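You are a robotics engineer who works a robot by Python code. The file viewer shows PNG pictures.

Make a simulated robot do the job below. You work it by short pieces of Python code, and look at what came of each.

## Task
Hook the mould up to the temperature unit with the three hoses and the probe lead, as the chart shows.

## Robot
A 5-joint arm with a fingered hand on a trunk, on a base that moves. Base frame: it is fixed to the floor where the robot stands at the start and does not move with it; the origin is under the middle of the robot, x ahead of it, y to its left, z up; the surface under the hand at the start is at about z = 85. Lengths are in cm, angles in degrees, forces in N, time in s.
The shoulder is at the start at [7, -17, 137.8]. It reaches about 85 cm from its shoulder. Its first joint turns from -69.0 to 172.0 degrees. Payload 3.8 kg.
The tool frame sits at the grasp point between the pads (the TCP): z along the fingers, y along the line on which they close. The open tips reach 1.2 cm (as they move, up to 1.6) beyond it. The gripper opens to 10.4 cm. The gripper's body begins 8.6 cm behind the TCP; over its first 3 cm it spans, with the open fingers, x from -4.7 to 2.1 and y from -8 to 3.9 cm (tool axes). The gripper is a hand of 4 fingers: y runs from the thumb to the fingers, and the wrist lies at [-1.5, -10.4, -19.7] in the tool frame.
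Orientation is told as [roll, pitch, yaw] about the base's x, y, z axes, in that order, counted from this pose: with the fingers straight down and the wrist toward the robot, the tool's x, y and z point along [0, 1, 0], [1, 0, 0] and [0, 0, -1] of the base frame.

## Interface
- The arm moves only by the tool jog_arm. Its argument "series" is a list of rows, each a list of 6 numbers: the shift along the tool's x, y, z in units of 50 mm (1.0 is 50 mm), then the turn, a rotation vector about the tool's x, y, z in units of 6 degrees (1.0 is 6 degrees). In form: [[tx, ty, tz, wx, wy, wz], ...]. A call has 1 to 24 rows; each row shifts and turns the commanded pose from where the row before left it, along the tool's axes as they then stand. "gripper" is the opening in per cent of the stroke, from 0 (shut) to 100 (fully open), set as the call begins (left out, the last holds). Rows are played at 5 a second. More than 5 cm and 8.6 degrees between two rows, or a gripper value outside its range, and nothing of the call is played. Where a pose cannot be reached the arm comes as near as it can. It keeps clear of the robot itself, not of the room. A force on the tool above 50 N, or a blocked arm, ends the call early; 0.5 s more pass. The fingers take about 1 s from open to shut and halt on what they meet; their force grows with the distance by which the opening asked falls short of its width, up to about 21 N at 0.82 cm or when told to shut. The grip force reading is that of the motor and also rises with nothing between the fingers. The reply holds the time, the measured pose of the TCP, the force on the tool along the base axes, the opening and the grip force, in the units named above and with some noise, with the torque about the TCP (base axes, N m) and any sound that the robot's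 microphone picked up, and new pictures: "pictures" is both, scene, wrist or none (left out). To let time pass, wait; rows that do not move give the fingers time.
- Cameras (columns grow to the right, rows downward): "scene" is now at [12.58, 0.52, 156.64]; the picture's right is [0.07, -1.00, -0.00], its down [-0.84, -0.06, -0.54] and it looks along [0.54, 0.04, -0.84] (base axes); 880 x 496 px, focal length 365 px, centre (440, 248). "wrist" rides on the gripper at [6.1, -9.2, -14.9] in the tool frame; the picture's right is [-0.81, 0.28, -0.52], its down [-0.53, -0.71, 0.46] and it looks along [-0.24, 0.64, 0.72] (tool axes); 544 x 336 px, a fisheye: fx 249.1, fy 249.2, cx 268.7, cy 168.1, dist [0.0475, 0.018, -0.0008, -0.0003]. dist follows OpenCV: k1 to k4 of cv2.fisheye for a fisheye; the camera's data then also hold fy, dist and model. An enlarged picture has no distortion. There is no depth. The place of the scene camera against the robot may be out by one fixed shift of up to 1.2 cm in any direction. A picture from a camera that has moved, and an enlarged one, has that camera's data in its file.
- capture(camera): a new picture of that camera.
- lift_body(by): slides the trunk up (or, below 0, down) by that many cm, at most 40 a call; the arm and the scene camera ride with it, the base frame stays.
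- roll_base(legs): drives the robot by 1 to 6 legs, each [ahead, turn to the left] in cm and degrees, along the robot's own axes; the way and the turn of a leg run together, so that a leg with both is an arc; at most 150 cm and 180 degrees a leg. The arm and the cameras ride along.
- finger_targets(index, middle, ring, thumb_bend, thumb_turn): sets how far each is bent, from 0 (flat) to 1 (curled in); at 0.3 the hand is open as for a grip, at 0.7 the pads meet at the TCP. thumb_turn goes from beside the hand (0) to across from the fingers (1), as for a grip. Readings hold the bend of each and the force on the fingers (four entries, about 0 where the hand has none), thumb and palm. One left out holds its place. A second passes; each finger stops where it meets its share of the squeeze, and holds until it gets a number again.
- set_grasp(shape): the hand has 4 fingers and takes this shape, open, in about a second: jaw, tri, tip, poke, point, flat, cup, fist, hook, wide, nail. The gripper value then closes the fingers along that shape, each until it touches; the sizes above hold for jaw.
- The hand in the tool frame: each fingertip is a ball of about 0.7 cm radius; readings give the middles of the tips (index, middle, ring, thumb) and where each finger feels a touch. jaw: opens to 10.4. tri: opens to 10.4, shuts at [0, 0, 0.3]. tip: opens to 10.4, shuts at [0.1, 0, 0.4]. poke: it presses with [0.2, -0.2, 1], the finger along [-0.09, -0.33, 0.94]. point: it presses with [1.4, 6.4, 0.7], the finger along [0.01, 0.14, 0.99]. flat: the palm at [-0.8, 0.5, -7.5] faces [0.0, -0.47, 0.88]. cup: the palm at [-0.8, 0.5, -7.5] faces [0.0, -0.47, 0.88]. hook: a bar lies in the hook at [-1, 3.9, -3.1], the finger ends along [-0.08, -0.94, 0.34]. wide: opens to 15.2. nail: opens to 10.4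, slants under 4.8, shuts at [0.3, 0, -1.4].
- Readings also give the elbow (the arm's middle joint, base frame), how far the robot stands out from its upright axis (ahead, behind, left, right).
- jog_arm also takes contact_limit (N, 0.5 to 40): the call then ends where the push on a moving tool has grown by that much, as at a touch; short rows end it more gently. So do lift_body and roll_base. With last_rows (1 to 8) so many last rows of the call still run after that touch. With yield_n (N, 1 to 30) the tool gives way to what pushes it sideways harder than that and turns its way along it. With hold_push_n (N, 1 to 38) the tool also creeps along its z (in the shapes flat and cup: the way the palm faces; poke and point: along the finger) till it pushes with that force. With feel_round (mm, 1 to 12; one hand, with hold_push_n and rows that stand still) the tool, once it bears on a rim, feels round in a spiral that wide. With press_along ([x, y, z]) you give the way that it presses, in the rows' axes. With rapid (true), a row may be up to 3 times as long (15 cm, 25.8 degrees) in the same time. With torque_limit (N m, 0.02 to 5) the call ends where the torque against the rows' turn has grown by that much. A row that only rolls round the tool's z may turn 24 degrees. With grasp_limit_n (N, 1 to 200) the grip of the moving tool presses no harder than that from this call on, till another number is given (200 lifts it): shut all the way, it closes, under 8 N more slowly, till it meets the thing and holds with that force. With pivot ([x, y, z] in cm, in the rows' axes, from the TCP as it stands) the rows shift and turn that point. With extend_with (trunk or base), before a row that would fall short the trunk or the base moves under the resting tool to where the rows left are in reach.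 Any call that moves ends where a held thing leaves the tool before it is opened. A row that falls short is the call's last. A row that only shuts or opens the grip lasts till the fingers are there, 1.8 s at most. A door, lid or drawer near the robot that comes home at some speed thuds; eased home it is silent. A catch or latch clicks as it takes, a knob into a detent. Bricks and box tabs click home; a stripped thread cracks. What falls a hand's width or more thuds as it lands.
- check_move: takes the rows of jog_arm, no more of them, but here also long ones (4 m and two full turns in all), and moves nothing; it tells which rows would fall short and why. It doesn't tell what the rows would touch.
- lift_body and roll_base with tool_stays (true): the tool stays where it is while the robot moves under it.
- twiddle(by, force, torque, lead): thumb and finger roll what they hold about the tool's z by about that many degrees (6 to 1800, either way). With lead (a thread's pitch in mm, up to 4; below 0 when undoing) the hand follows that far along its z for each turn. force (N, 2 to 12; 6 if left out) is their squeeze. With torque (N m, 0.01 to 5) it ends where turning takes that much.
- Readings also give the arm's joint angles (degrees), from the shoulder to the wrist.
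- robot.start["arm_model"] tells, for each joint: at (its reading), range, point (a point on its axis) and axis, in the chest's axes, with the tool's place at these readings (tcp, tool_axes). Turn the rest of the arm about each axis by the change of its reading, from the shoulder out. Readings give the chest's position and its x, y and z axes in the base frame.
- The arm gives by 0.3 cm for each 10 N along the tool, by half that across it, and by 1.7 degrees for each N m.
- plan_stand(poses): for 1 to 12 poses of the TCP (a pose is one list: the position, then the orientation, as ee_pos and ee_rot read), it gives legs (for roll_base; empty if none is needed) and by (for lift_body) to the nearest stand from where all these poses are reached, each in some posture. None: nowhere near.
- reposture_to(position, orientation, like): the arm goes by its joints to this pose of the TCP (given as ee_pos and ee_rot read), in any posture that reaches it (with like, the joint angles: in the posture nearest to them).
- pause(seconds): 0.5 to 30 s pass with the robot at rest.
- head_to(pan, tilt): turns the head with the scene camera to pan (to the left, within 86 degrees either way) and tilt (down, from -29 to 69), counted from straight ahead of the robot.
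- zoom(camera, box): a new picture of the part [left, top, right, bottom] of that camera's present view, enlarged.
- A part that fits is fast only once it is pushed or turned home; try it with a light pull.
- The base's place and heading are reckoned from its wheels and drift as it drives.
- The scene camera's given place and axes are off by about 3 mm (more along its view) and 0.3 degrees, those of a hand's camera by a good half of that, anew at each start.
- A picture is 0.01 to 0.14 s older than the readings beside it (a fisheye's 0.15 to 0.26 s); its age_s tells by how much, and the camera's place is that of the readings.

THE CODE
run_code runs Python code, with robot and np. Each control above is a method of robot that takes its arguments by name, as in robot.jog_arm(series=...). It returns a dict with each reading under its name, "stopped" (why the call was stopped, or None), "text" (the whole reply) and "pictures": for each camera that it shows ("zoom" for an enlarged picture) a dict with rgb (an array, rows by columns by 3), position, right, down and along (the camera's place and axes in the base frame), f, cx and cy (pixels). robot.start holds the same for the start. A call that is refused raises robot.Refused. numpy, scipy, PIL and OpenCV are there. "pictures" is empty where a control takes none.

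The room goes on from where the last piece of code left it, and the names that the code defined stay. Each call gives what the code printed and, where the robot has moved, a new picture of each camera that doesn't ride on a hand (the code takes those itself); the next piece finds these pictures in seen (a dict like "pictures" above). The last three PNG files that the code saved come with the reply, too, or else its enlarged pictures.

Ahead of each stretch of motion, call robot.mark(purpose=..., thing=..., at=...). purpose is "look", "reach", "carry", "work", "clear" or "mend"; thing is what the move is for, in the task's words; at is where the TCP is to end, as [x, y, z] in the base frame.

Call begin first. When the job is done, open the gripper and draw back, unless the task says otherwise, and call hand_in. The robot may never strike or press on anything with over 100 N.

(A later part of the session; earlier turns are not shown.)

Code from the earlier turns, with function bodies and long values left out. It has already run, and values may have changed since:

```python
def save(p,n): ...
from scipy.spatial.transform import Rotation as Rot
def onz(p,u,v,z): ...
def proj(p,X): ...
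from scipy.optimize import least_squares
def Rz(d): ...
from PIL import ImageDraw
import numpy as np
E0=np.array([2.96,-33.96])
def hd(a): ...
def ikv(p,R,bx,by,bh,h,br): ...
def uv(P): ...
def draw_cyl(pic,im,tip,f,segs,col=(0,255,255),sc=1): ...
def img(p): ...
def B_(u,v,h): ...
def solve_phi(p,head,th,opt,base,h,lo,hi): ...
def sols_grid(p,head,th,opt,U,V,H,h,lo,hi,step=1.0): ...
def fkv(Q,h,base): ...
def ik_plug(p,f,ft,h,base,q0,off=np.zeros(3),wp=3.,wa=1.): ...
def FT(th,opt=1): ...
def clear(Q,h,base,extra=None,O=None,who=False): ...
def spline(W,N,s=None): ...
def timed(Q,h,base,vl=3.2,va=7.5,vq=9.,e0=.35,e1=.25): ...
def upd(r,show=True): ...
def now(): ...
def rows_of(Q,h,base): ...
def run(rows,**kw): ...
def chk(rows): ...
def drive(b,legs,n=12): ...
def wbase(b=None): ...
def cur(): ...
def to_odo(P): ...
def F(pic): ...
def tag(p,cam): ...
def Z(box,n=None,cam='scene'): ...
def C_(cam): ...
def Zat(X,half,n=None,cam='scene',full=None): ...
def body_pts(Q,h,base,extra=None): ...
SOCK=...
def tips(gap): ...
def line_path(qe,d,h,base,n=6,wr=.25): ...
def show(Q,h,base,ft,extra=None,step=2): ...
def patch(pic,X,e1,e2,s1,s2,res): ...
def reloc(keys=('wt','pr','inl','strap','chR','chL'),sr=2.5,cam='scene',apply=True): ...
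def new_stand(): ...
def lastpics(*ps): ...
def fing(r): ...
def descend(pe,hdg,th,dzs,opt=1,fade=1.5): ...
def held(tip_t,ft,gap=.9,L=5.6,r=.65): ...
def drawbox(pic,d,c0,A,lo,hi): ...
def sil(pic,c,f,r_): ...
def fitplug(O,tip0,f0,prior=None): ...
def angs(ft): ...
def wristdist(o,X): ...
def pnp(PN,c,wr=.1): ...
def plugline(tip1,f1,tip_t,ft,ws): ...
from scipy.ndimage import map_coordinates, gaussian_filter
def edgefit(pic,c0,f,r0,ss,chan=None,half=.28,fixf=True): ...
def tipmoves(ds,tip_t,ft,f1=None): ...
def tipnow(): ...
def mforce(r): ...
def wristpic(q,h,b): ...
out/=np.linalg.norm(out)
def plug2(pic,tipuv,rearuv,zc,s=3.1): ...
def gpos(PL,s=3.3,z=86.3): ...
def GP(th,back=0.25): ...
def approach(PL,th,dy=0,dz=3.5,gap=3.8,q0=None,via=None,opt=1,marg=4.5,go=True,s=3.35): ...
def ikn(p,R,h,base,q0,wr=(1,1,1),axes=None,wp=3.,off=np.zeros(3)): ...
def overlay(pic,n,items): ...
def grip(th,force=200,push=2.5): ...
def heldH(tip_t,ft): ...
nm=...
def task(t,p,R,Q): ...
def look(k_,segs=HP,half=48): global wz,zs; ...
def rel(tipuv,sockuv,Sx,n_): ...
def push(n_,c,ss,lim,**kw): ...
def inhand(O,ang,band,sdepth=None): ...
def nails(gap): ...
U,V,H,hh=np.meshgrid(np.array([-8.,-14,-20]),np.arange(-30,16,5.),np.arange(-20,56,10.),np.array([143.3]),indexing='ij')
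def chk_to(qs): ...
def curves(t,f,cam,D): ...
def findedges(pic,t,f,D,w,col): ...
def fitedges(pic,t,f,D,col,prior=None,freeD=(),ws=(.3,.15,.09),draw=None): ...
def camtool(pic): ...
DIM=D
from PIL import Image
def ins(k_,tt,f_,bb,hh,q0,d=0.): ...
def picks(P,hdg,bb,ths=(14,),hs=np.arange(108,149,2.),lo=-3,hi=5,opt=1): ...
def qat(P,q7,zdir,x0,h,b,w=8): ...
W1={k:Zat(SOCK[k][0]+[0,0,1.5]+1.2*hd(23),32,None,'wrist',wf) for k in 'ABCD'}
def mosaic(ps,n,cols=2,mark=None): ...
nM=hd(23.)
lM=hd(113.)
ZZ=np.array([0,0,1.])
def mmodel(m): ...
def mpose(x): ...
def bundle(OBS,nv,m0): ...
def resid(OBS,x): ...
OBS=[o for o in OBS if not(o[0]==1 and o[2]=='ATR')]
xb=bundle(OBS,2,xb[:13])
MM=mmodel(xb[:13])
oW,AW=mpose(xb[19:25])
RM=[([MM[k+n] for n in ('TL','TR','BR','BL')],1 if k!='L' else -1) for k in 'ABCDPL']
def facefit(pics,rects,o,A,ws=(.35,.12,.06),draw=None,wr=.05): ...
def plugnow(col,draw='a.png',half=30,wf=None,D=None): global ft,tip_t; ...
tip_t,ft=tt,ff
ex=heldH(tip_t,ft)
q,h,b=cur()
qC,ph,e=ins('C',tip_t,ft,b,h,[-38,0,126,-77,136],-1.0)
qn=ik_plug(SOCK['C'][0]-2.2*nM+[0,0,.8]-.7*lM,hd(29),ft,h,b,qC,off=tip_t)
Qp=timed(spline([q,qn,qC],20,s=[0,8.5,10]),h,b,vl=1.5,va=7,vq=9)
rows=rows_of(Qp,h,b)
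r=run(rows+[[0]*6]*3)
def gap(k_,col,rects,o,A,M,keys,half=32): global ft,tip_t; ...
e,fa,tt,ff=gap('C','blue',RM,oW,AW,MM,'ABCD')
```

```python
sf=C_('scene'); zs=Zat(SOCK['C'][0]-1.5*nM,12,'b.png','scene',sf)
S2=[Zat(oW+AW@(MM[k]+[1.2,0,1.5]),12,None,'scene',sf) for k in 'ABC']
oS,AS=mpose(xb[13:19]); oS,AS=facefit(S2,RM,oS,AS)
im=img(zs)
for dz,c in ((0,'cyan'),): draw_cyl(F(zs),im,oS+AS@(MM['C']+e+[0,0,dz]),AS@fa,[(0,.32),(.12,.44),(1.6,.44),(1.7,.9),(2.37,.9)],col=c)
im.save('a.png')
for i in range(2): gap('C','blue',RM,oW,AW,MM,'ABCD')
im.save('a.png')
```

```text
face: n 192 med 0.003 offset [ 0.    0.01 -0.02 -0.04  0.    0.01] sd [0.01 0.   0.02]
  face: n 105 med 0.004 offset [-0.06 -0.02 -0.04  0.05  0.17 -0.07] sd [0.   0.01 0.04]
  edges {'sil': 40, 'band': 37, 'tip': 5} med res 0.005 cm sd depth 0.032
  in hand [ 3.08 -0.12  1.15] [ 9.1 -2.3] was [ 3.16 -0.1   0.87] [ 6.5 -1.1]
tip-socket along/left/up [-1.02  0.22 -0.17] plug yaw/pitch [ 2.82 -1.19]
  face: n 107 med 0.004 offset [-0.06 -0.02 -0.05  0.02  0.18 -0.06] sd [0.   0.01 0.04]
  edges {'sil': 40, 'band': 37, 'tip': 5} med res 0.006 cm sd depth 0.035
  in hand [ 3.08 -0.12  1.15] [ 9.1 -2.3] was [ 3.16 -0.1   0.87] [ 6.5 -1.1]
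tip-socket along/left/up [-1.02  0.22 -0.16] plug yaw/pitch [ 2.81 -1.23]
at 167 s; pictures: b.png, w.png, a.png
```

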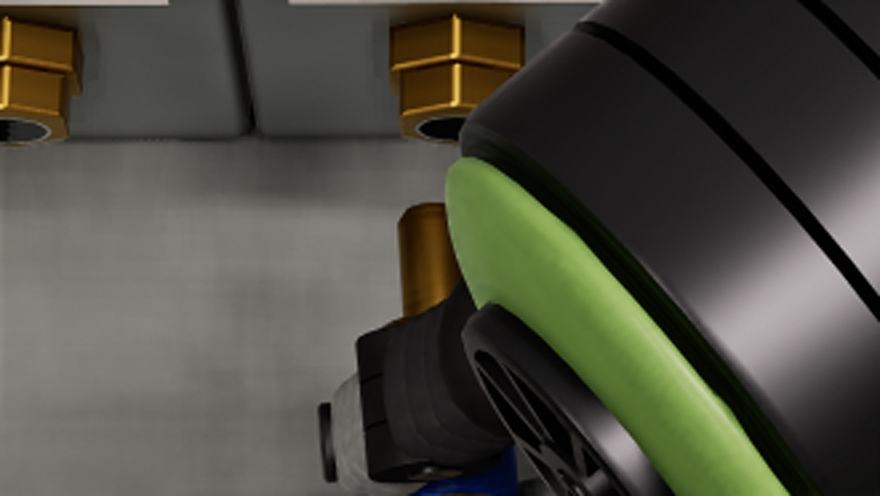

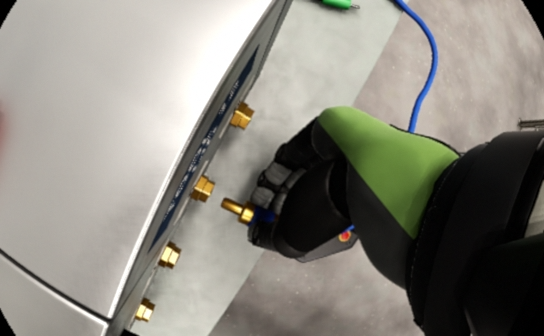

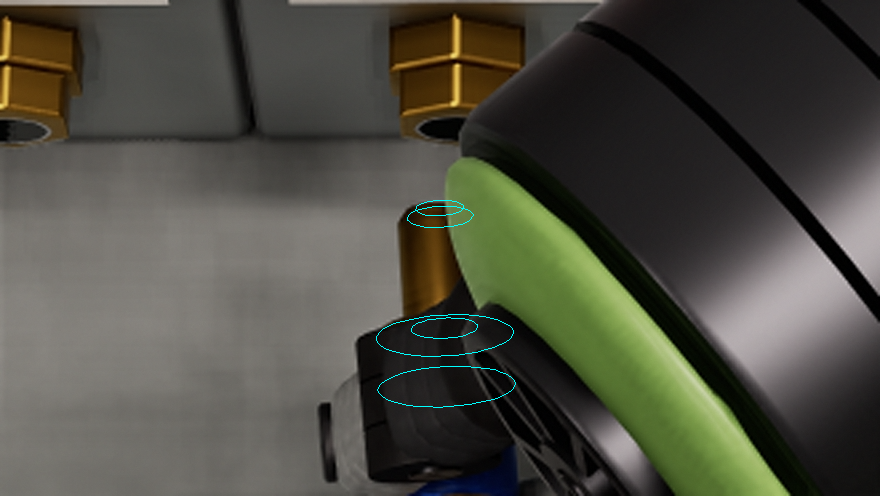

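```python
wf=C_('wrist'); wz=Zat(SOCK['C'][0]-.9*nM,36,None,'wrist',wf)
ps=[Zat(oW+AW@(MM[k]+[1.2,0,2]),32,None,'wrist',wf) for k in 'ABCD']; o2,A2=facefit(ps,RM,oW,AW)
print([p['position'] for p in ps],wz['position'],[p['along'] for p in ps])
print('cam rel',A2.T@(F(wz)['position']-o2)-MM['C'])
im=img(wz).resize((1088,1088),Image.BICUBIC); d=ImageDraw.Draw(im)
def hexdraw(d,pic,o,A,c,sc=1,col='cyan'):
    for s,r_ in ((0,.85),(.6,.85),(.6,1.0),(1.2,1.0)):
        P=[proj(F(pic),o+A@(c+[s,r_*np.sin(a),r_*np.cos(a)]))[0]*sc for a in np.radians(np.arange(0,361,60))]; d.line([tuple(p) for p in P],fill=col)
hexdraw(d,wz,o2,A2,MM['C'],2)
for s in (-.5,-1,-1.5,-2,-2.5): u,v=proj(F(wz),o2+A2@(MM['C']+[s,0,0]))[0]*2; d.ellipse([u-3,v-3,u+3,v+3],fill='red')
im.save('a.png')
im=img(zs); d=ImageDraw.Draw(im); hexdraw(d,zs,oS,AS,MM['C']); im.save('b.png')
```

```text
face: n 105 med 0.005 offset [-0.06 -0.02 -0.04  0.03  0.18 -0.07] sd [0.   0.01 0.04]
[array([ 34.  , -17.47, 107.64]), array([ 34.  , -17.47, 107.64]), array([ 34.  , -17.47, 107.64]), array([ 34.  , -17.47, 107.64])] [ 34.   -17.47 107.64] [array([-0.16, -0.08, -0.98]), array([-0.16, -0.08, -0.98]), array([-0.16, -0.08, -0.98]), array([-0.16, -0.08, -0.98])]
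cam rel [ 0.35 -3.41 18.23]
at 167 s; pictures: a.png, b.png
```

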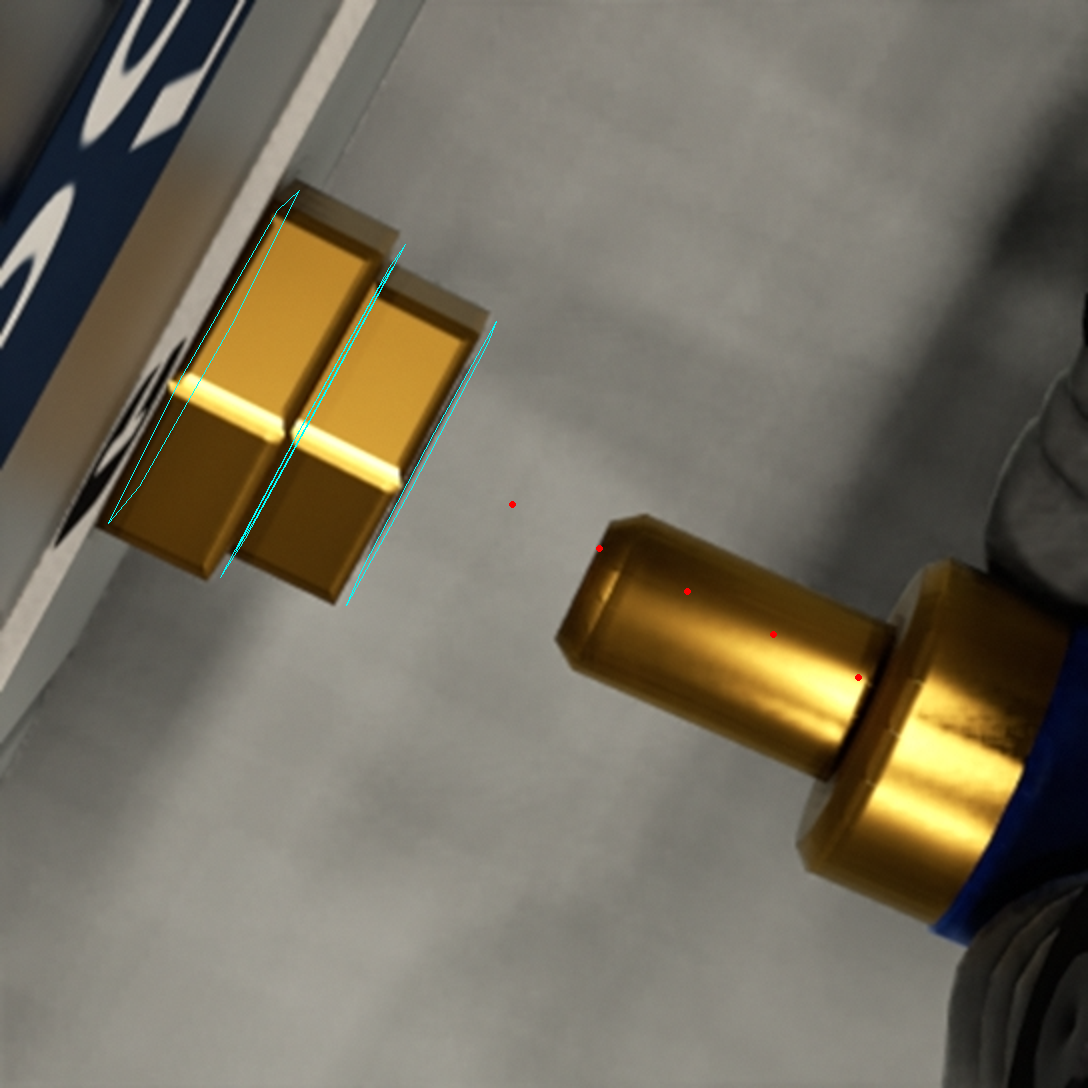

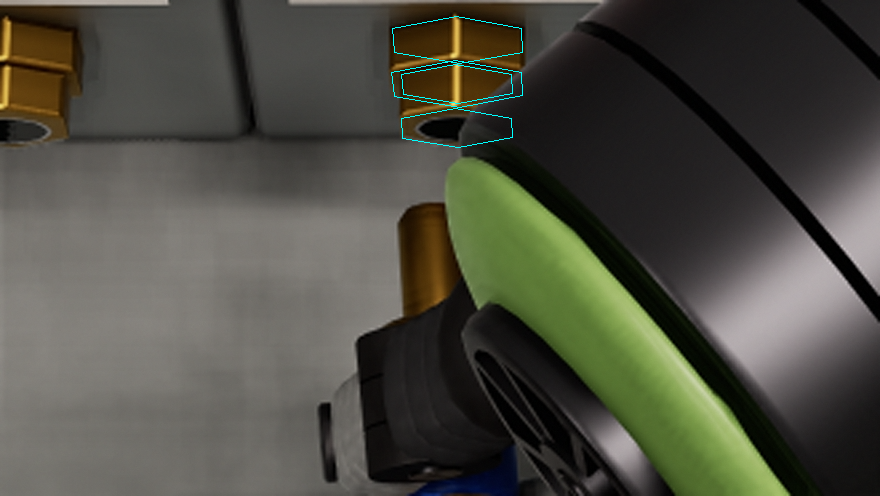

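```python
r=upd(robot.pause(seconds=0.6))
e,fa,tt,ff=gap('C','blue',RM,oW,AW,MM,'ABCD')
sf=C_('scene'); zs=Zat(SOCK['C'][0]-1.5*nM,12,None,'scene',sf)
S2=[Zat(oW+AW@(MM[k]+[1.2,0,1.5]),12,None,'scene',sf) for k in 'ABC']; oS,AS=facefit(S2,RM,oS,AS); print('scene cam rel',AS.T@(F(zs)['position']-oS)-MM['C'])
im=img(zs); d=ImageDraw.Draw(im); hexdraw(d,zs,oS,AS,MM['C']); draw_cyl(F(zs),im,oS+AS@(MM['C']+e),AS@fa,[(0,.32),(.12,.44),(1.6,.44),(1.7,.9),(2.37,.9)],col='cyan'); im.save('b.png')
```

```text
t 167.7 stop None pos [28.58, -16.43, 89.9] rot [5.6, 39.9, -67.4] F [0.8, 0.4, -1.4] gap 1.21 gf 11.6 q [-29.3   0.9 114.7 -80.3 134.8] base [  2.24 -32.96  63.51] h 147.86
    ['mean force: [0.19, 0.51, -0.38]', 'touch: [[0.76, 0.73, 0.43], [-0.92, 0.92, 0.39], -, [-0.1, -0.77, 0.52]]']
  face: n 105 med 0.004 offset [-0.06 -0.03 -0.05  0.07  0.19 -0.09] sd [0.   0.01 0.04]
  edges {'sil': 37, 'band': 36, 'tip': 5} med res 0.005 cm sd depth 0.028
  in hand [ 3.08 -0.25  1.25] [10.7 -4.3] was [ 3.16 -0.1   0.87] [ 6.5 -1.1]
tip-socket along/left/up [-1.    0.38 -0.15] plug yaw/pitch [ 5.44 -1.14]
  face: n 193 med 0.003 offset [ 0.    0.   -0.   -0.    0.01  0.  ] sd [0.01 0.   0.02]
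scene cam rel [-24.05  -1.97  77.28]
at 168 s; pictures: scene, w.png, a.png, b.png
```

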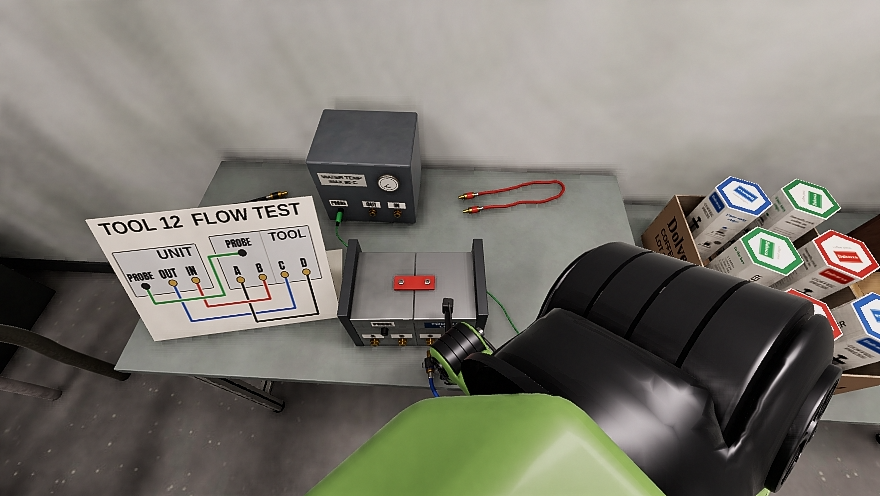

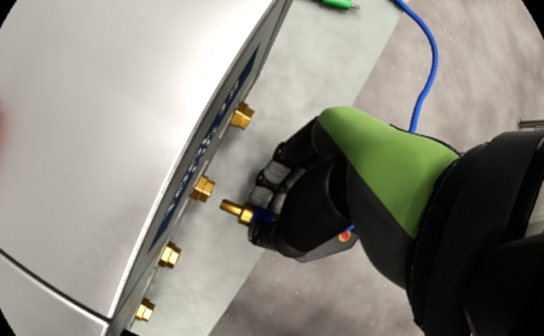

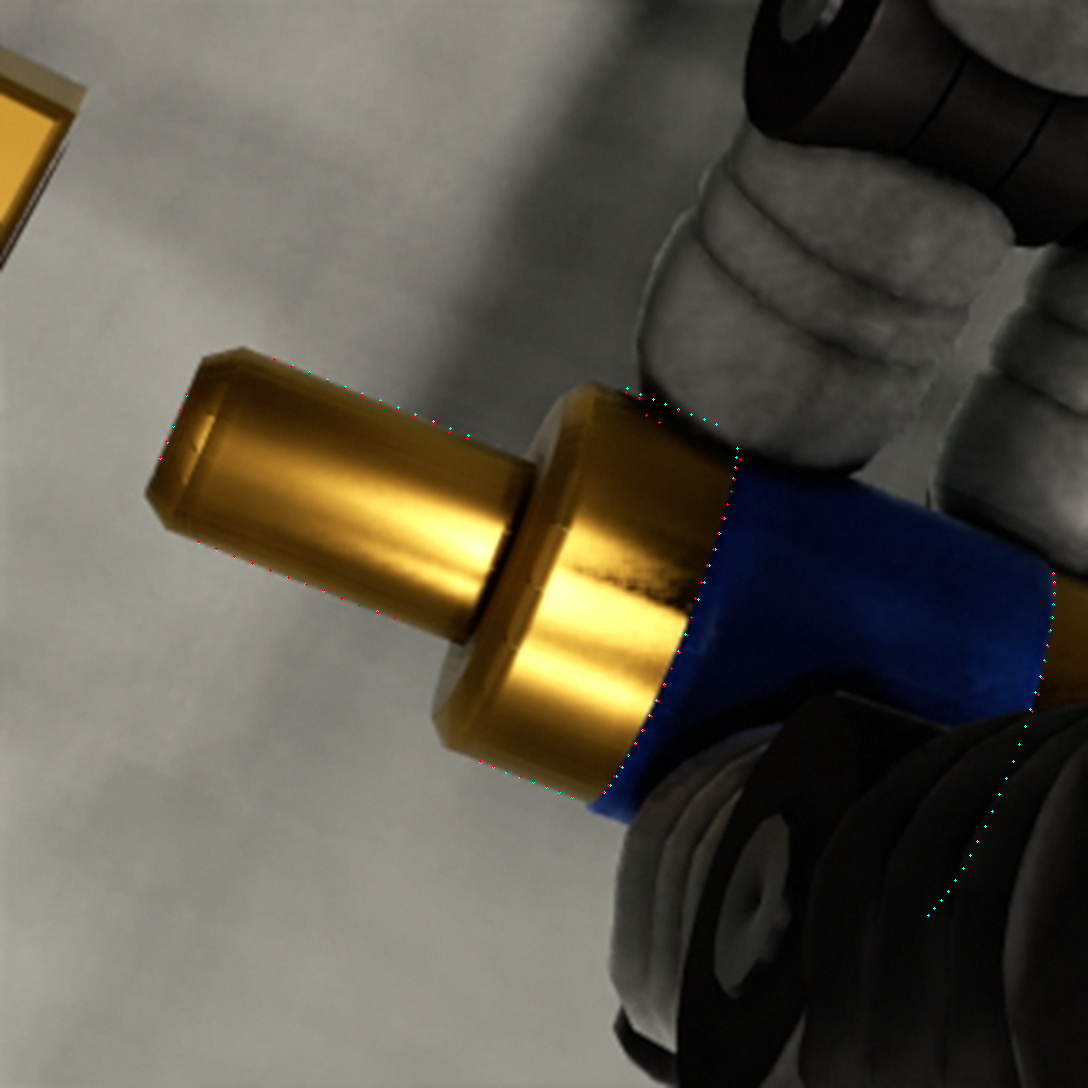

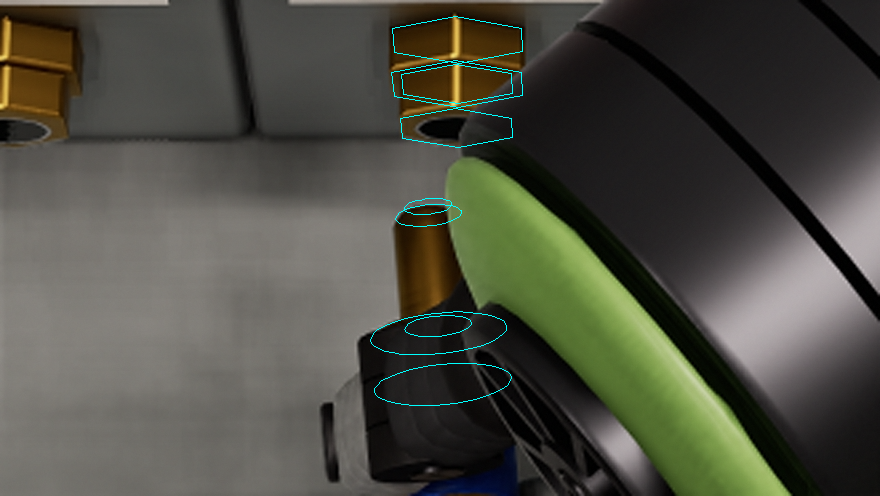

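```python
print(r['fingertips'],r['finger forces'])
tip_t,ft=tt,ff; q,h,b=cur(); p,R,_=fkv(q,h,b); f0=R@ft
f1=Rz(-4.5)@f0; f1[2]+=np.radians(1.); f1/=np.linalg.norm(f1)
c=-0.42*lM+0.2*ZZ
ds=[c*.5+.25*nM,c*.9+.5*nM]+[c+s*nM for s in (.75,1.0,1.25,1.5,1.75,2.0)]
rows=tipmoves(ds,tip_t,ft,f1); back=tipmoves([-.25*nM],tip_t,ft)
t0=tipnow(); robot.mark(purpose='work',thing='blue hose into C',at=to_odo(p+c+2.6*nM))
r=run(rows,contact_limit=3); fing(r); d=tipnow()-t0; print('moved',d@nM,d@lM,d[2],mforce(r))
e,fa,tt,ff=gap('C','blue',RM,oW,AW,MM,'ABCD'); wz=Zat(SOCK['C'][0]-.9*nM,40,'b.png','wrist')
```

```text
[[0.89, 1.09, 0.32], [-0.85, 1.38, 0.33], [-2.46, -0.38, -6.67], [-0.05, -1.29, 0.31]] [4.1, 5.7, 0.1, 0.0, 9.0, 0.1]
t 169.4 stop stopped in row 6: the force on the tool changed by as much as was asked; the commanded pose now lies on the row's line, as far along as the tool got pos [29.71, -16.15, 90.06] rot [6.9, 40.7, -71.0] F [0.2, 0.0, 0.5] gap 0.83 gf 12.3 q [-28.9   1.7 114.7 -79.4 139.8] base [  2.27 -32.95  63.51] h 147.86
    ["joints allow a turn about the tool's z of: [0.0, 0.0]", "stopped in row 6: the force on the tool changed by as much as was asked; the commanded pose now lies on the row's line, as far along as the tool got"]
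   tips [[0.82, 0.81, 0.36], [-1.02, 0.57, 0.1], [-2.46, -0.38, -6.67], [0.16, -0.11, -0.06]] ff [0.0, 0.0, 0.0, 0.1, 0.1, 0.1] bend [0.7, 0.71, 1.0, 0.75, 1.0]
moved 1.3086253869954403 -0.3886410027127048 0.3185428539959645 [0.2 0.  0.5]
  face: n 61 med 0.004 offset [ 0.17  0.05 -0.24 -0.03  0.04  0.03] sd [0.   0.01 0.16]
Traceback (most recent call last):
  File "code117", line 41, in plugnow
    t,f,_=fitedges(z,p+R@tip_t,R@ft,D or DIM,col,draw=draw); tt=R.T@(t-p); ff=R.T@f; print('  in hand',tt,angs(ff),'was',tip_t,angs(ft)); return tt,ff,t,f
          ~~~~~~~~^^^^^^^^^^^^^^^^^^^^^^^^^^^^^^^^^^^^^^^^^
  File "code97", line 38, in fitedges
    s=least_squares(res,np.zeros(5+len(freeD)),loss='cauchy'); t,f,D=un(s.x)
  File "code97", line 35, in res
    tt,ff,DD=un(x); C=curves(tt,ff,P['position'],DD); X=np.array([C[i][0] for i in idx]); N=np.array([C[i][1] for i in idx]); a=proj(P,X); d=proj(P,X+.05*N)-a; d/=np.linalg.norm(d,axis=1)[:,None]
                                                                                                                                ~~~~^^^^^
  File "code4", line 18, in proj
    X=np.atleast_2d(X)-np.array(p['position']); c=np.stack([X@p['right'],X@p['down'],X@p['along']],1)
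      ~~~~~~~~~~~~~~~~^~~~~~~~~~~~~~~~~~~~~~~~
ValueError: operands could not be broadcast together with shapes (1,0) (3,)
at 170 s; pictures: scene, w.png
```

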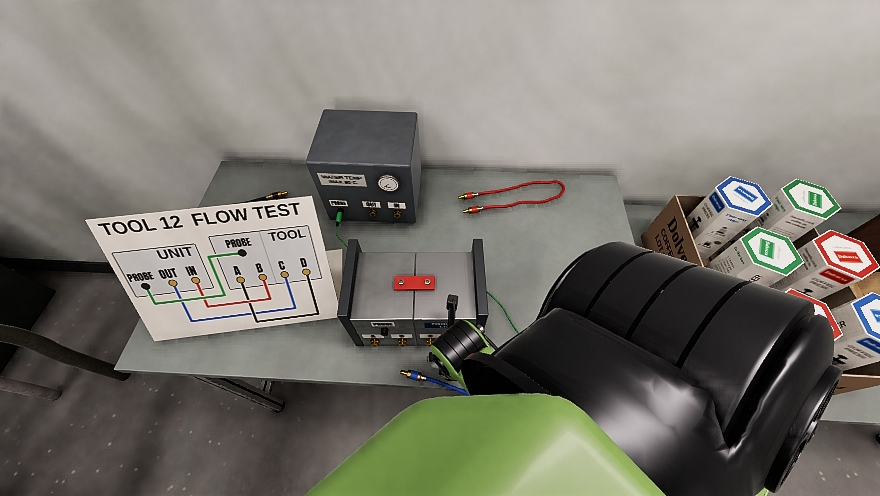

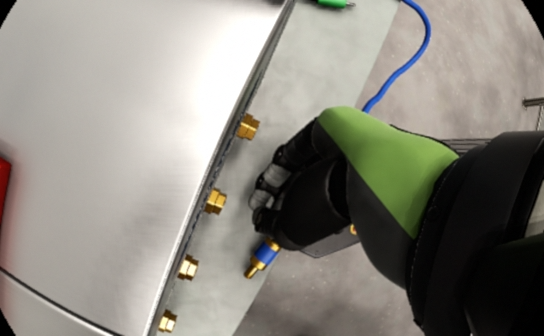

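```python
sf=C_('scene'); z1=Z([385,345,485,402],'a.png'); wf=C_('wrist'); z2=Z([215,205,315,305],'b.png','wrist')
for u_,v_ in [(401,372),(424,378)]: P=onz(F(sf),u_,v_,85.9); print(P,uv(P))
for u_,v_ in [(247,277),(277,243)]: P=onz(F(wf),u_,v_,85.9); print(P,uv(P))
```

```text
[ 25.08 -11.1   85.9 ] [ 19.67 -19.11]
[ 25.85 -16.17  85.9 ] [ 18.64 -24.14]
[ 24.56 -10.83  85.9 ] [ 19.28 -18.68]
[ 25.11 -15.31  85.9 ] [ 18.24 -23.07]
at 170 s; pictures: a.png, b.png
```

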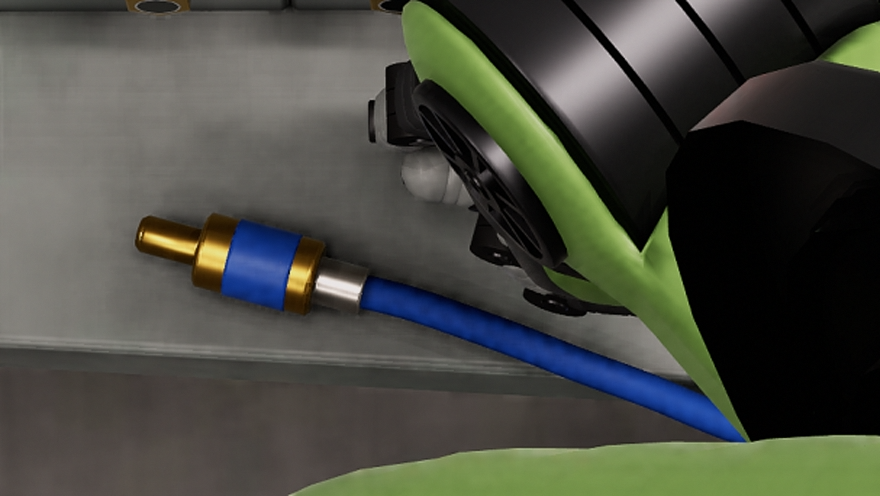

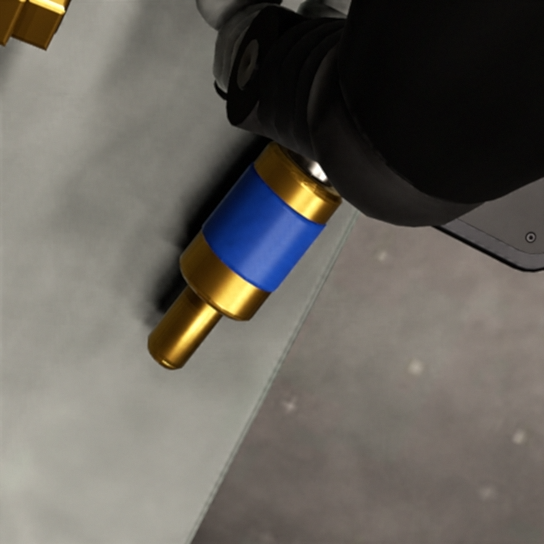

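```python
BLx=plug2(z1,(137,232),(364,293),85.9); print(BLx,uv(BLx[0]))
q,h,b=cur(); pg=gpos(BLx,3.2,86.3); print(pg,uv(pg))
for th in (0,5,10):
  for hh in (120,128,136,142,148):
    for s in solve_phi(pg,BLx[1],th,1,b,hh,-30,45): print(th,hh,round(s['phi'],1),s['br'],s['q'].round(0),round(s['marg']))
U,V,H=np.meshgrid(np.arange(-25,-3.9,3.),np.arange(-60,11,5.),np.arange(-30,111,5.),indexing='ij'); out=[]
for hh in (124,130,136,142,148):
    PH,MG,AC=sols_grid(pg,BLx[1],4,1,U,V,H,np.full(U.shape,float(hh)),-6,1)
    for i in zip(*np.nonzero((MG>4)&(AC>2))): out.append((np.hypot(U[i]+10.3,V[i]+31.6)+abs(H[i]-42)*.3,U[i],V[i],H[i],hh,PH[i],MG[i]))
out.sort(); print(len(out))
for o in out[:25]:
    s=solve_phi(pg,BLx[1],4,1,B_(*o[1:4]),o[4],-7,2); print(np.round(o,1),[x['q'].round(0) for x in s])
```

```text
(array([ 25.07, -10.94,  85.9 ]), np.float64(98.31888398478598), np.float64(5.829955237652387)) [ 19.72 -18.96]
[ 25.54 -14.11  86.3 ] [ 19.06 -22.09]
Traceback (most recent call last):
  File "code124", line 5, in <module>
    for s in solve_phi(pg,BLx[1],th,1,b,hh,-30,45): print(th,hh,round(s['phi'],1),s['br'],s['q'].round(0),round(s['marg']))
             ~~~~~~~~~^^^^^^^^^^^^^^^^^^^^^^^^^^^^
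  File "code16", line 7, in solve_phi
    k=ikv(np.array(p,float),toolR(head,th,ph,opt),*base,h,br); g=k['g']
ValueError: operands could not be broadcast together with shapes (151,) (3,3)
at 170 s; pictures: none, as the robot has not moved
```

```python
import dis
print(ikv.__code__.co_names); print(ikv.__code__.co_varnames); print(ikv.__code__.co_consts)
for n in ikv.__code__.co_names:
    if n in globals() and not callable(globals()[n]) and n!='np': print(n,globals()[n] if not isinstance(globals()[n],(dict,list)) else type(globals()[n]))
ins_=list(dis.get_instructions(ikv)); line=None; s=''
for i in ins_:
    ln=i.positions.lineno
    if ln!=line: print(s); s='%s: '%ln; line=ln
    if i.opname in('RESUME','PUSH_NULL','PRECALL'): continue
    s+=({'STORE_FAST':'=>','CALL':'call','BINARY_SUBSCR':'[]'}.get(i.opname,'')+str(i.argrepr).replace(' + NULL','').replace('NULL + ','').replace(' + NULL|self','') if (i.argrepr or i.opname in('CALL','BINARY_SUBSCR')) else i.opname.lower())+' '
print(s)
```

```text
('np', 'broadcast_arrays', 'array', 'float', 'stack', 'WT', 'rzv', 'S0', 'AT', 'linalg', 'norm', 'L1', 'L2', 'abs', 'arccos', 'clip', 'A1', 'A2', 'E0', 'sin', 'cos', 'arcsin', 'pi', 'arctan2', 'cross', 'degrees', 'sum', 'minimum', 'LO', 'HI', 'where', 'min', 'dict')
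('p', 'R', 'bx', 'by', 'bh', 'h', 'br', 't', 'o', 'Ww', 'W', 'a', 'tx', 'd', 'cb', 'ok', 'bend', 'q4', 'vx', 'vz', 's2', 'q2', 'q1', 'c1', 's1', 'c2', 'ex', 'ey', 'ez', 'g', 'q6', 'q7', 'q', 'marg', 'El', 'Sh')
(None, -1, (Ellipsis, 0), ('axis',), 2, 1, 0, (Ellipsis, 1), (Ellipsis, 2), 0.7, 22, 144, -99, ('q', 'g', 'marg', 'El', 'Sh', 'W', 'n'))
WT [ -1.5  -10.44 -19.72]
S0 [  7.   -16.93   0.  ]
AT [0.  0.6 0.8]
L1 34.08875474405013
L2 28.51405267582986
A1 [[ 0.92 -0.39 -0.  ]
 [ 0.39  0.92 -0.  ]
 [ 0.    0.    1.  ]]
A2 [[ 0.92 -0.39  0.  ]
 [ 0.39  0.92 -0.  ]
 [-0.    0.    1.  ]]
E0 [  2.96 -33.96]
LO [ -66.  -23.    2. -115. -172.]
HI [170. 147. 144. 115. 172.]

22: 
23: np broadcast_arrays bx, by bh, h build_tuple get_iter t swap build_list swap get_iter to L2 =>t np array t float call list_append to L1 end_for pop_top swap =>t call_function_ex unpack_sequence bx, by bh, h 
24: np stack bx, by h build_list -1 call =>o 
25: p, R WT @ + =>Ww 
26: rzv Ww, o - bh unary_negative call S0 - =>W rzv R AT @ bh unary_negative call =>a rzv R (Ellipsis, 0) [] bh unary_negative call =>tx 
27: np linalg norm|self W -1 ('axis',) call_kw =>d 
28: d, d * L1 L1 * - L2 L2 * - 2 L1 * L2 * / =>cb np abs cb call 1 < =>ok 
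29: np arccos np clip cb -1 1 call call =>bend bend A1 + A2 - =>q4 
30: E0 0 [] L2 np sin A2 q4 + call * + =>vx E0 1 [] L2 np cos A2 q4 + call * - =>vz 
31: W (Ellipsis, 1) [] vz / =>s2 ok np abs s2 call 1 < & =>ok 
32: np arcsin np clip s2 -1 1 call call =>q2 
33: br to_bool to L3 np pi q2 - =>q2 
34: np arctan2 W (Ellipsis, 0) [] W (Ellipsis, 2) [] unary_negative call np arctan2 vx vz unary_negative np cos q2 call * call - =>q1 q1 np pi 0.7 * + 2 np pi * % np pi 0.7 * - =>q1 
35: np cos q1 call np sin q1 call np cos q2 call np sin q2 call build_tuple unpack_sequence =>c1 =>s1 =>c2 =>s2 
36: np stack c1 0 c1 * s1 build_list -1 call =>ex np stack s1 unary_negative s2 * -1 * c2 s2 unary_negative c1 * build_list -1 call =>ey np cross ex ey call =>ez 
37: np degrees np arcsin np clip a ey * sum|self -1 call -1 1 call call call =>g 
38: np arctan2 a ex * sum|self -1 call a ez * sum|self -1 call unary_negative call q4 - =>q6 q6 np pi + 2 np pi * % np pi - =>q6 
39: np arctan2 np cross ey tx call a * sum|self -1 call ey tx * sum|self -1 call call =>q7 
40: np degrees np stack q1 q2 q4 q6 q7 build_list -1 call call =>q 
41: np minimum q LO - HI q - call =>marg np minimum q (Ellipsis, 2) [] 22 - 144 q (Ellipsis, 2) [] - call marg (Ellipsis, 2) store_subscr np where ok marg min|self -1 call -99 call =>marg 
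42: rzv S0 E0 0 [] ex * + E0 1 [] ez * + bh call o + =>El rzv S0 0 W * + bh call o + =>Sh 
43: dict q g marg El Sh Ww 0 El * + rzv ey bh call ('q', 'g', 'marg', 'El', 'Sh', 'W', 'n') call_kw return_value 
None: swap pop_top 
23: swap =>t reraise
at 170 s; pictures: none, as the robot has not moved
```

```python
A1=np.arctan2(E0[0],-E0[1]); A2=0.
q,h,b=cur(); p,R,_=fkv(q,h,b); k=ikv(p,R,*b,h,0); A2=np.radians(k['q'][2]-q[2]); k=ikv(p,R,*b,h,0); print(np.degrees([A1,A2]),k['q'],q,k['g'])
qq=np.array([20,60,70,-30,40.]); p_,R_,_=fkv(qq,h,b); print(ikv(p_,R_,*b,h,0)['q'],ikv(p_,R_,*b,h,0)['g'])
# names that helpers rely on
import types
used=set()
for f_ in [v for v in list(globals().values()) if isinstance(v,types.FunctionType) and v.__globals__ is globals()]:
    def nm(c):
        s={i.argval for i in dis.get_instructions(c) if i.opname=='LOAD_GLOBAL'}
        for x in c.co_consts:
            if isinstance(x,types.CodeType): s|=nm(x)
        return s
    used|=nm(f_.__code__)
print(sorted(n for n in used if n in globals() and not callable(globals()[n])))
for th in (0,5,10):
  for hh in (120,128,136,142,148):
    for s in solve_phi(pg,BLx[1],th,1,b,hh,-30,45): print(th,hh,round(s['phi'],1),s['br'],s['q'].round(0),round(s['marg']))
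U,V,H=np.meshgrid(np.arange(-25,-3.9,3.),np.arange(-60,11,5.),np.arange(-30,111,5.),indexing='ij'); out=[]
for hh in (124,130,136,142,148):
    PH,MG,AC=sols_grid(pg,BLx[1],4,1,U,V,H,np.full(U.shape,float(hh)),-6,1)
    for i in zip(*np.nonzero((MG>4)&(AC>2))): out.append((np.hypot(U[i]+10.3,V[i]+31.6)+abs(H[i]-42)*.3,U[i],V[i],H[i],hh,PH[i],MG[i]))
out.sort(); print(len(out))
for o in out[:25]:
    s=solve_phi(pg,BLx[1],4,1,B_(*o[1:4]),o[4],-7,2); print(np.round(o,1),[x['q'].round(0) for x in s])
```

```text
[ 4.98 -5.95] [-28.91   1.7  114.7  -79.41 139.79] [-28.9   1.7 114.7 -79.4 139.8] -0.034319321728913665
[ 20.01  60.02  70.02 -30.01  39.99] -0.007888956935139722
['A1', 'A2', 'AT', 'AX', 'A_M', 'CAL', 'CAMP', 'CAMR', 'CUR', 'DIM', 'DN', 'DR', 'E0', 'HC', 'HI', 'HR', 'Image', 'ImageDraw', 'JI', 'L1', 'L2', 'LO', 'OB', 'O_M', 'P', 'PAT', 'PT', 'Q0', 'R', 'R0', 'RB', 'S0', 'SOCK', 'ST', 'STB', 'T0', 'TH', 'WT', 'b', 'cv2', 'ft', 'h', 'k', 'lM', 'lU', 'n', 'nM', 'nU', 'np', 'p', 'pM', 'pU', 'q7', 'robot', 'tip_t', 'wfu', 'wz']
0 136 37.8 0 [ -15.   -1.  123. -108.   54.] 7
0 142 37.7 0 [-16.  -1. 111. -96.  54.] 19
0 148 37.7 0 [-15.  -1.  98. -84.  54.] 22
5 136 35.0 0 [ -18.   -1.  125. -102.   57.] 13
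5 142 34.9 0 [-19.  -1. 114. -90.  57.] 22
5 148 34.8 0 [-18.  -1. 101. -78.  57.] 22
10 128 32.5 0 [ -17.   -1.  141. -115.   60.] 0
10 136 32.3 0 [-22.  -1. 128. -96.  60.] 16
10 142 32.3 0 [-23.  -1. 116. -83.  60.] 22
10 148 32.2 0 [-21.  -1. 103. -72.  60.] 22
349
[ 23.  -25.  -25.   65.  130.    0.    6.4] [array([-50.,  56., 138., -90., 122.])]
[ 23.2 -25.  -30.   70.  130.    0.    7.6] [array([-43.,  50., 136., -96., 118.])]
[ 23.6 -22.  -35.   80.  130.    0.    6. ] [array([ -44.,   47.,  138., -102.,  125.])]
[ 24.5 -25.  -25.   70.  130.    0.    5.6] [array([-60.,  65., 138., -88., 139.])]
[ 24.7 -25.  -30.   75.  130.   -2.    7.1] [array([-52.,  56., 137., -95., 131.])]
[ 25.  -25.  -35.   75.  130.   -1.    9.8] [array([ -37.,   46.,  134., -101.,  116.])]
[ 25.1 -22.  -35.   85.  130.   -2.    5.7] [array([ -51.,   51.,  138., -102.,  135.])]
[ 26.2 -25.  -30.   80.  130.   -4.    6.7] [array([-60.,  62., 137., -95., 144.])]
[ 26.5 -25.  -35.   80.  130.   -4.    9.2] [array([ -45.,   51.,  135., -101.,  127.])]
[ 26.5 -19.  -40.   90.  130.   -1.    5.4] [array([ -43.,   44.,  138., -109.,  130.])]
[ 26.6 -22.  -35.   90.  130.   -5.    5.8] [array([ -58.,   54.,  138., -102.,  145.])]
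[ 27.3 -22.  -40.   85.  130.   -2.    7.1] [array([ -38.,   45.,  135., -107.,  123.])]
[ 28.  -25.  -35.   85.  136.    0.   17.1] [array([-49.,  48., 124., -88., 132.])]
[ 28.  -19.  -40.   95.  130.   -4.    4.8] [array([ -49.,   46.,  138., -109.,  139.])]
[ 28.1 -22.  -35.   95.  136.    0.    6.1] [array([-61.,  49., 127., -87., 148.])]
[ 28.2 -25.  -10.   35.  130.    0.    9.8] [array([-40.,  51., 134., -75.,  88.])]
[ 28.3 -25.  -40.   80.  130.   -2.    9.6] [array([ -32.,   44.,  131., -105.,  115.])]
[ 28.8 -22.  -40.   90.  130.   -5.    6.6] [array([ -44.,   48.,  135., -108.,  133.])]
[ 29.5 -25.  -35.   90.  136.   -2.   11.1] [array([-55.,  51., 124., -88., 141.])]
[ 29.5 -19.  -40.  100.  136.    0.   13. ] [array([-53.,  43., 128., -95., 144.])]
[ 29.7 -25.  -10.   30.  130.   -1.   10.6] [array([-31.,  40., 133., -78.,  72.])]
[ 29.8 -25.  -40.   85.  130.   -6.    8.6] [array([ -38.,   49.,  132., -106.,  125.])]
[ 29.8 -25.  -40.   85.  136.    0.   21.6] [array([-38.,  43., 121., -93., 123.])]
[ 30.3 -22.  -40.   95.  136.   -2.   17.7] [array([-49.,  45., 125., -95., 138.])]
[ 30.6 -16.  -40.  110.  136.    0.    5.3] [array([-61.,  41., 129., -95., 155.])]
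at 170 s; pictures: none, as the robot has not moved
```

```python
for u_,v_ in [(20,339),(200,351),(500,370)]: print(uv(onz(F(z1),u_,v_,85.0)))
q,h,b=cur(); th=5; t2=np.array([0,0,.35])+3.3*FT(th); out=[]
U,V,H=np.meshgrid(np.arange(-36,-9.9,2.),np.arange(-56,-9,2.),np.arange(20,96,5.),indexing='ij')
for hh in (122,126,130,134,138,142,146):
    hs_=np.full(U.shape,float(hh))
    PH,MG,AC=sols_grid(pg,BLx[1],th,1,U,V,H,hs_,-6,-1)
    pI=SOCK['C'][0]-1.7*nM+[0,0,.3]; PH2,MG2,AC2=sols_grid(pI,23,th,1,U,V,H,hs_,-15,50)
    for i in zip(*np.nonzero((MG>7)&(AC>2)&(MG2>7))):
        du,dv=U[i]+10.33,V[i]+31.58; dirn=np.degrees(np.arctan2(-dv,-du)); mis=abs(dirn-(42.2+H[i])/2)
        out.append((np.hypot(du,dv)+abs(H[i]-42)*.3+mis*.3,U[i],V[i],H[i],hh,PH[i],MG[i],PH2[i],MG2[i],mis))
out.sort(); print(len(out))
for o in out[:20]:
    bb=B_(*o[1:4]); s=solve_phi(pg,BLx[1],th,1,bb,o[4],-7,2); s2=solve_phi(pI,23,th,1,bb,o[4],-15,50); print(np.round(o,0),[x['q'].round(0) for x in s+s2])
```

```text
[ 17.26 -16.2 ]
[ 17.17 -20.65]
[ 17.04 -28.03]
5
[ 58. -36. -12.  30. 138.  -2.  41.  11.   8.  73.] [array([-11.,  28., 103., -63.,  57.]), array([  11.,   26.,   88., -106.,  113.])]
[ 58. -36. -10.  40. 142.  -2.  42.   0.  13.  81.] [array([-24.,  39.,  97., -51.,  77.]), array([   2.,   33.,   83., -102.,  122.])]
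[ 59. -36. -10.  35. 142.  -2.  48.   5.  14.  79.] [array([-18.,  34.,  96., -53.,  67.]), array([   6.,   30.,   82., -100.,  118.])]
[ 60. -36. -10.  30. 138.  -3.  41.   9.   9.  76.] [array([-14.,  31., 103., -59.,  60.]), array([  10.,   28.,   88., -106.,  112.])]
[ 61. -36. -10.  25. 138.  -2.  43.  14.  11.  74.] [array([ -8.,  25., 101., -61.,  49.]), array([  14.,   24.,   86., -104.,  108.])]
at 170 s; pictures: none, as the robot has not moved
```

```python
U,V,H=np.meshgrid(np.arange(-36,-9.9,2.),np.arange(-56,-9,2.),np.arange(20,96,5.),indexing='ij'); HH=(122,126,130,134,138,142,146,148)
RP=[sols_grid(pg,BLx[1],th,1,U,V,H,np.full(U.shape,float(hh)),-6,-1) for hh in HH]
RI=[sols_grid(pI,23,th,1,U,V,H,np.full(U.shape,float(hh)),-15,50) for hh in HH]
mp=np.array([np.where(x[2]>2,x[1],-99) for x in RP]); mi=np.array([x[1] for x in RI]); out=[]
for i in zip(*np.nonzero((mp.max(0)>6)&(mi.max(0)>7))):
    du,dv=U[i]+10.33,V[i]+31.58; dirn=np.degrees(np.arctan2(-dv,-du)); mis=abs(dirn-(42.2+H[i])/2)
    a=mp[(slice(None),)+i].argmax(); c=mi[(slice(None),)+i].argmax()
    out.append((np.hypot(du,dv)+abs(H[i]-42)*.3+mis*.3,U[i],V[i],H[i],HH[a],RP[a][0][i],mp[a][i],HH[c],RI[c][0][i],mi[c][i],mis))
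out.sort(); print(len(out))
for o in out[:24]:
    bb=B_(*o[1:4]); s=solve_phi(pg,BLx[1],th,1,bb,o[4],-7,2); s2=solve_phi(pI,23,th,1,bb,o[7],-15,50); print(np.round(o,0),[x['q'].round(0) for x in s+s2])
print('single arcs, pick only')
for s_ in (-14,-17,-20,-24,-28,-32):
    for tn in (20,30,40,50,60):
        bb=drive(b,[[s_,tn]])[-1]; o=[x for x in picks(pg,BLx[1],bb,ths=(th,),lo=-5,hi=-1)]
        if o: print(s_,tn,uv(bb).round(0),[(x[1],x[2],x[3],x[4]) for x in o[::2]])
```

```text
369
[ 39. -30. -36.  65. 126.  -2.  10. 148.   0.   8.  41.] [array([ -18.,   42.,  132., -105.,   95.]), array([   5.,   24.,   72., -107.,  145.])]
[ 40. -30. -40.  70. 126.  -3.   7. 148.  -3.   7.  33.] [array([ -16.,   42.,  129., -107.,   98.]), array([   9.,   25.,   66., -108.,  148.])]
[ 40. -32. -32.  55. 122.  -3.   6. 148.   8.  14.  47.] [array([  -9.,   38.,  134., -109.,   80.]), array([   6.,   23.,   75., -100.,  138.])]
[ 40. -28. -30.  60. 126.  -2.   6. 148.   1.   8.  56.] [array([ -26.,   44.,  138., -102.,   97.]), array([  -3.,   24.,   82., -107.,  144.])]
[ 40. -30. -32.  60. 126.  -2.  11. 148.   2.  10.  50.] [array([ -20.,   42.,  133., -102.,   93.]), array([   2.,   24.,   77., -105.,  143.])]
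[ 41. -34. -34.  55. 122.  -2.   7. 148.  10.  17.  43.] [array([  -3.,   36.,  129., -108.,   76.]), array([ 11.,  22.,  69., -98., 137.])]
[ 41. -32. -34.  60. 126.  -2.  13. 148.   4.  12.  45.] [array([ -15.,   40.,  129., -102.,   88.]), array([   7.,   24.,   72., -103.,  141.])]
[ 41. -32. -38.  65. 126.  -3.  10. 148.   1.  11.  37.] [array([ -13.,   40.,  127., -105.,   91.]), array([  10.,   24.,   66., -104.,  144.])]
[ 41. -32. -26.  45. 122.  -2.   9. 148.  13.  19.  58.] [array([  -7.,   34.,  135., -105.,   70.]), array([  5.,  21.,  79., -96., 130.])]
[ 41. -30. -34.  65. 126.  -4.  11. 148.  -2.   7.  47.] [array([ -24.,   46.,  133., -104.,  100.]), array([   3.,   25.,   73., -108.,  145.])]
[ 41. -32. -28.  50. 122.  -4.   8. 148.  10.  16.  55.] [array([ -11.,   38.,  136., -106.,   78.]), array([  4.,  22.,  78., -98., 134.])]
[ 41. -34. -30.  50. 122.  -3.  10. 148.  11.  18.  50.] [array([  -5.,   35.,  131., -106.,   73.]), array([  9.,  22.,  72., -96., 133.])]
[ 41. -32. -30.  55. 126.  -2.  13. 148.   6.  14.  53.] [array([-16.,  40., 131., -99.,  85.]), array([   4.,   24.,   76., -101.,  138.])]
[ 42. -30. -28.  55. 126.  -2.   9. 148.   5.  12.  59.] [array([-23.,  43., 135., -99.,  90.]), array([  -0.,   24.,   81., -103.,  140.])]
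[ 42. -32. -42.  70. 126.  -3.   9. 148.  -1.  11.  30.] [array([ -12.,   41.,  124., -106.,   94.]), array([  14.,   25.,   59., -104.,  146.])]
[ 42. -36. -32.  50. 122.  -2.  10. 148.  13.  21.  45.] [array([   1.,   33.,  125., -105.,   69.]), array([ 14.,  21.,  66., -93., 132.])]
[ 42. -34. -36.  60. 126.  -2.  13. 148.   6.  15.  41.] [array([  -9.,   38.,  124., -102.,   84.]), array([  12.,   24.,   66., -100.,  140.])]
[ 42. -32. -36.  65. 126.  -4.  12. 148.  -1.  10.  42.] [array([ -18.,   44.,  129., -103.,   96.]), array([   8.,   25.,   68., -105.,  144.])]
[ 42. -30. -30.  60. 126.  -4.   9. 148.   0.   9.  56.] [array([ -26.,   46.,  135., -100.,   98.]), array([   0.,   25.,   78., -106.,  143.])]
[ 42. -34. -32.  55. 126.  -2.  16. 148.   8.  16.  48.] [array([-11.,  38., 126., -99.,  81.]), array([  9.,  24.,  70., -99., 137.])]
[ 42. -32. -32.  60. 126.  -4.  13. 148.   2.  11.  50.] [array([ -20.,   44.,  131., -100.,   93.]), array([   5.,   25.,   73., -103.,  141.])]
[ 42. -32. -40.  70. 130.  -2.  17. 148.  -3.  10.  35.] [array([-17.,  41., 121., -98.,  98.]), array([  12.,   26.,   61., -105.,  146.])]
[ 42. -34. -40.  65. 126.  -2.  12. 148.   3.  14.  34.] [array([  -8.,   39.,  122., -103.,   88.]), array([  15.,   25.,   60., -100.,  142.])]
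[ 42. -34. -26.  45. 122.  -4.  12. 148.  13.  20.  57.] [array([  -6.,   35.,  132., -103.,   70.]), array([  8.,  22.,  74., -95., 129.])]
single arcs, pick only
-20 60 [-16. -50.] [(np.float64(134.0), np.float64(-1.1), array([ -34.,   38.,  126., -109.,  133.]), 1.8)]
-24 60 [-17. -53.] [(np.float64(134.0), np.float64(-2.5), array([ -27.,   38.,  121., -110.,  129.]), 1.8)]
-28 60 [-18. -57.] [(np.float64(134.0), np.float64(-3.2), array([ -21.,   38.,  115., -110.,  125.]), 1.9)]
-32 60 [-20. -61.] [(np.float64(134.0), np.float64(-3.3), array([ -15.,   38.,  109., -109.,  121.]), 1.9)]
at 170 s; pictures: none, as the robot has not moved
```

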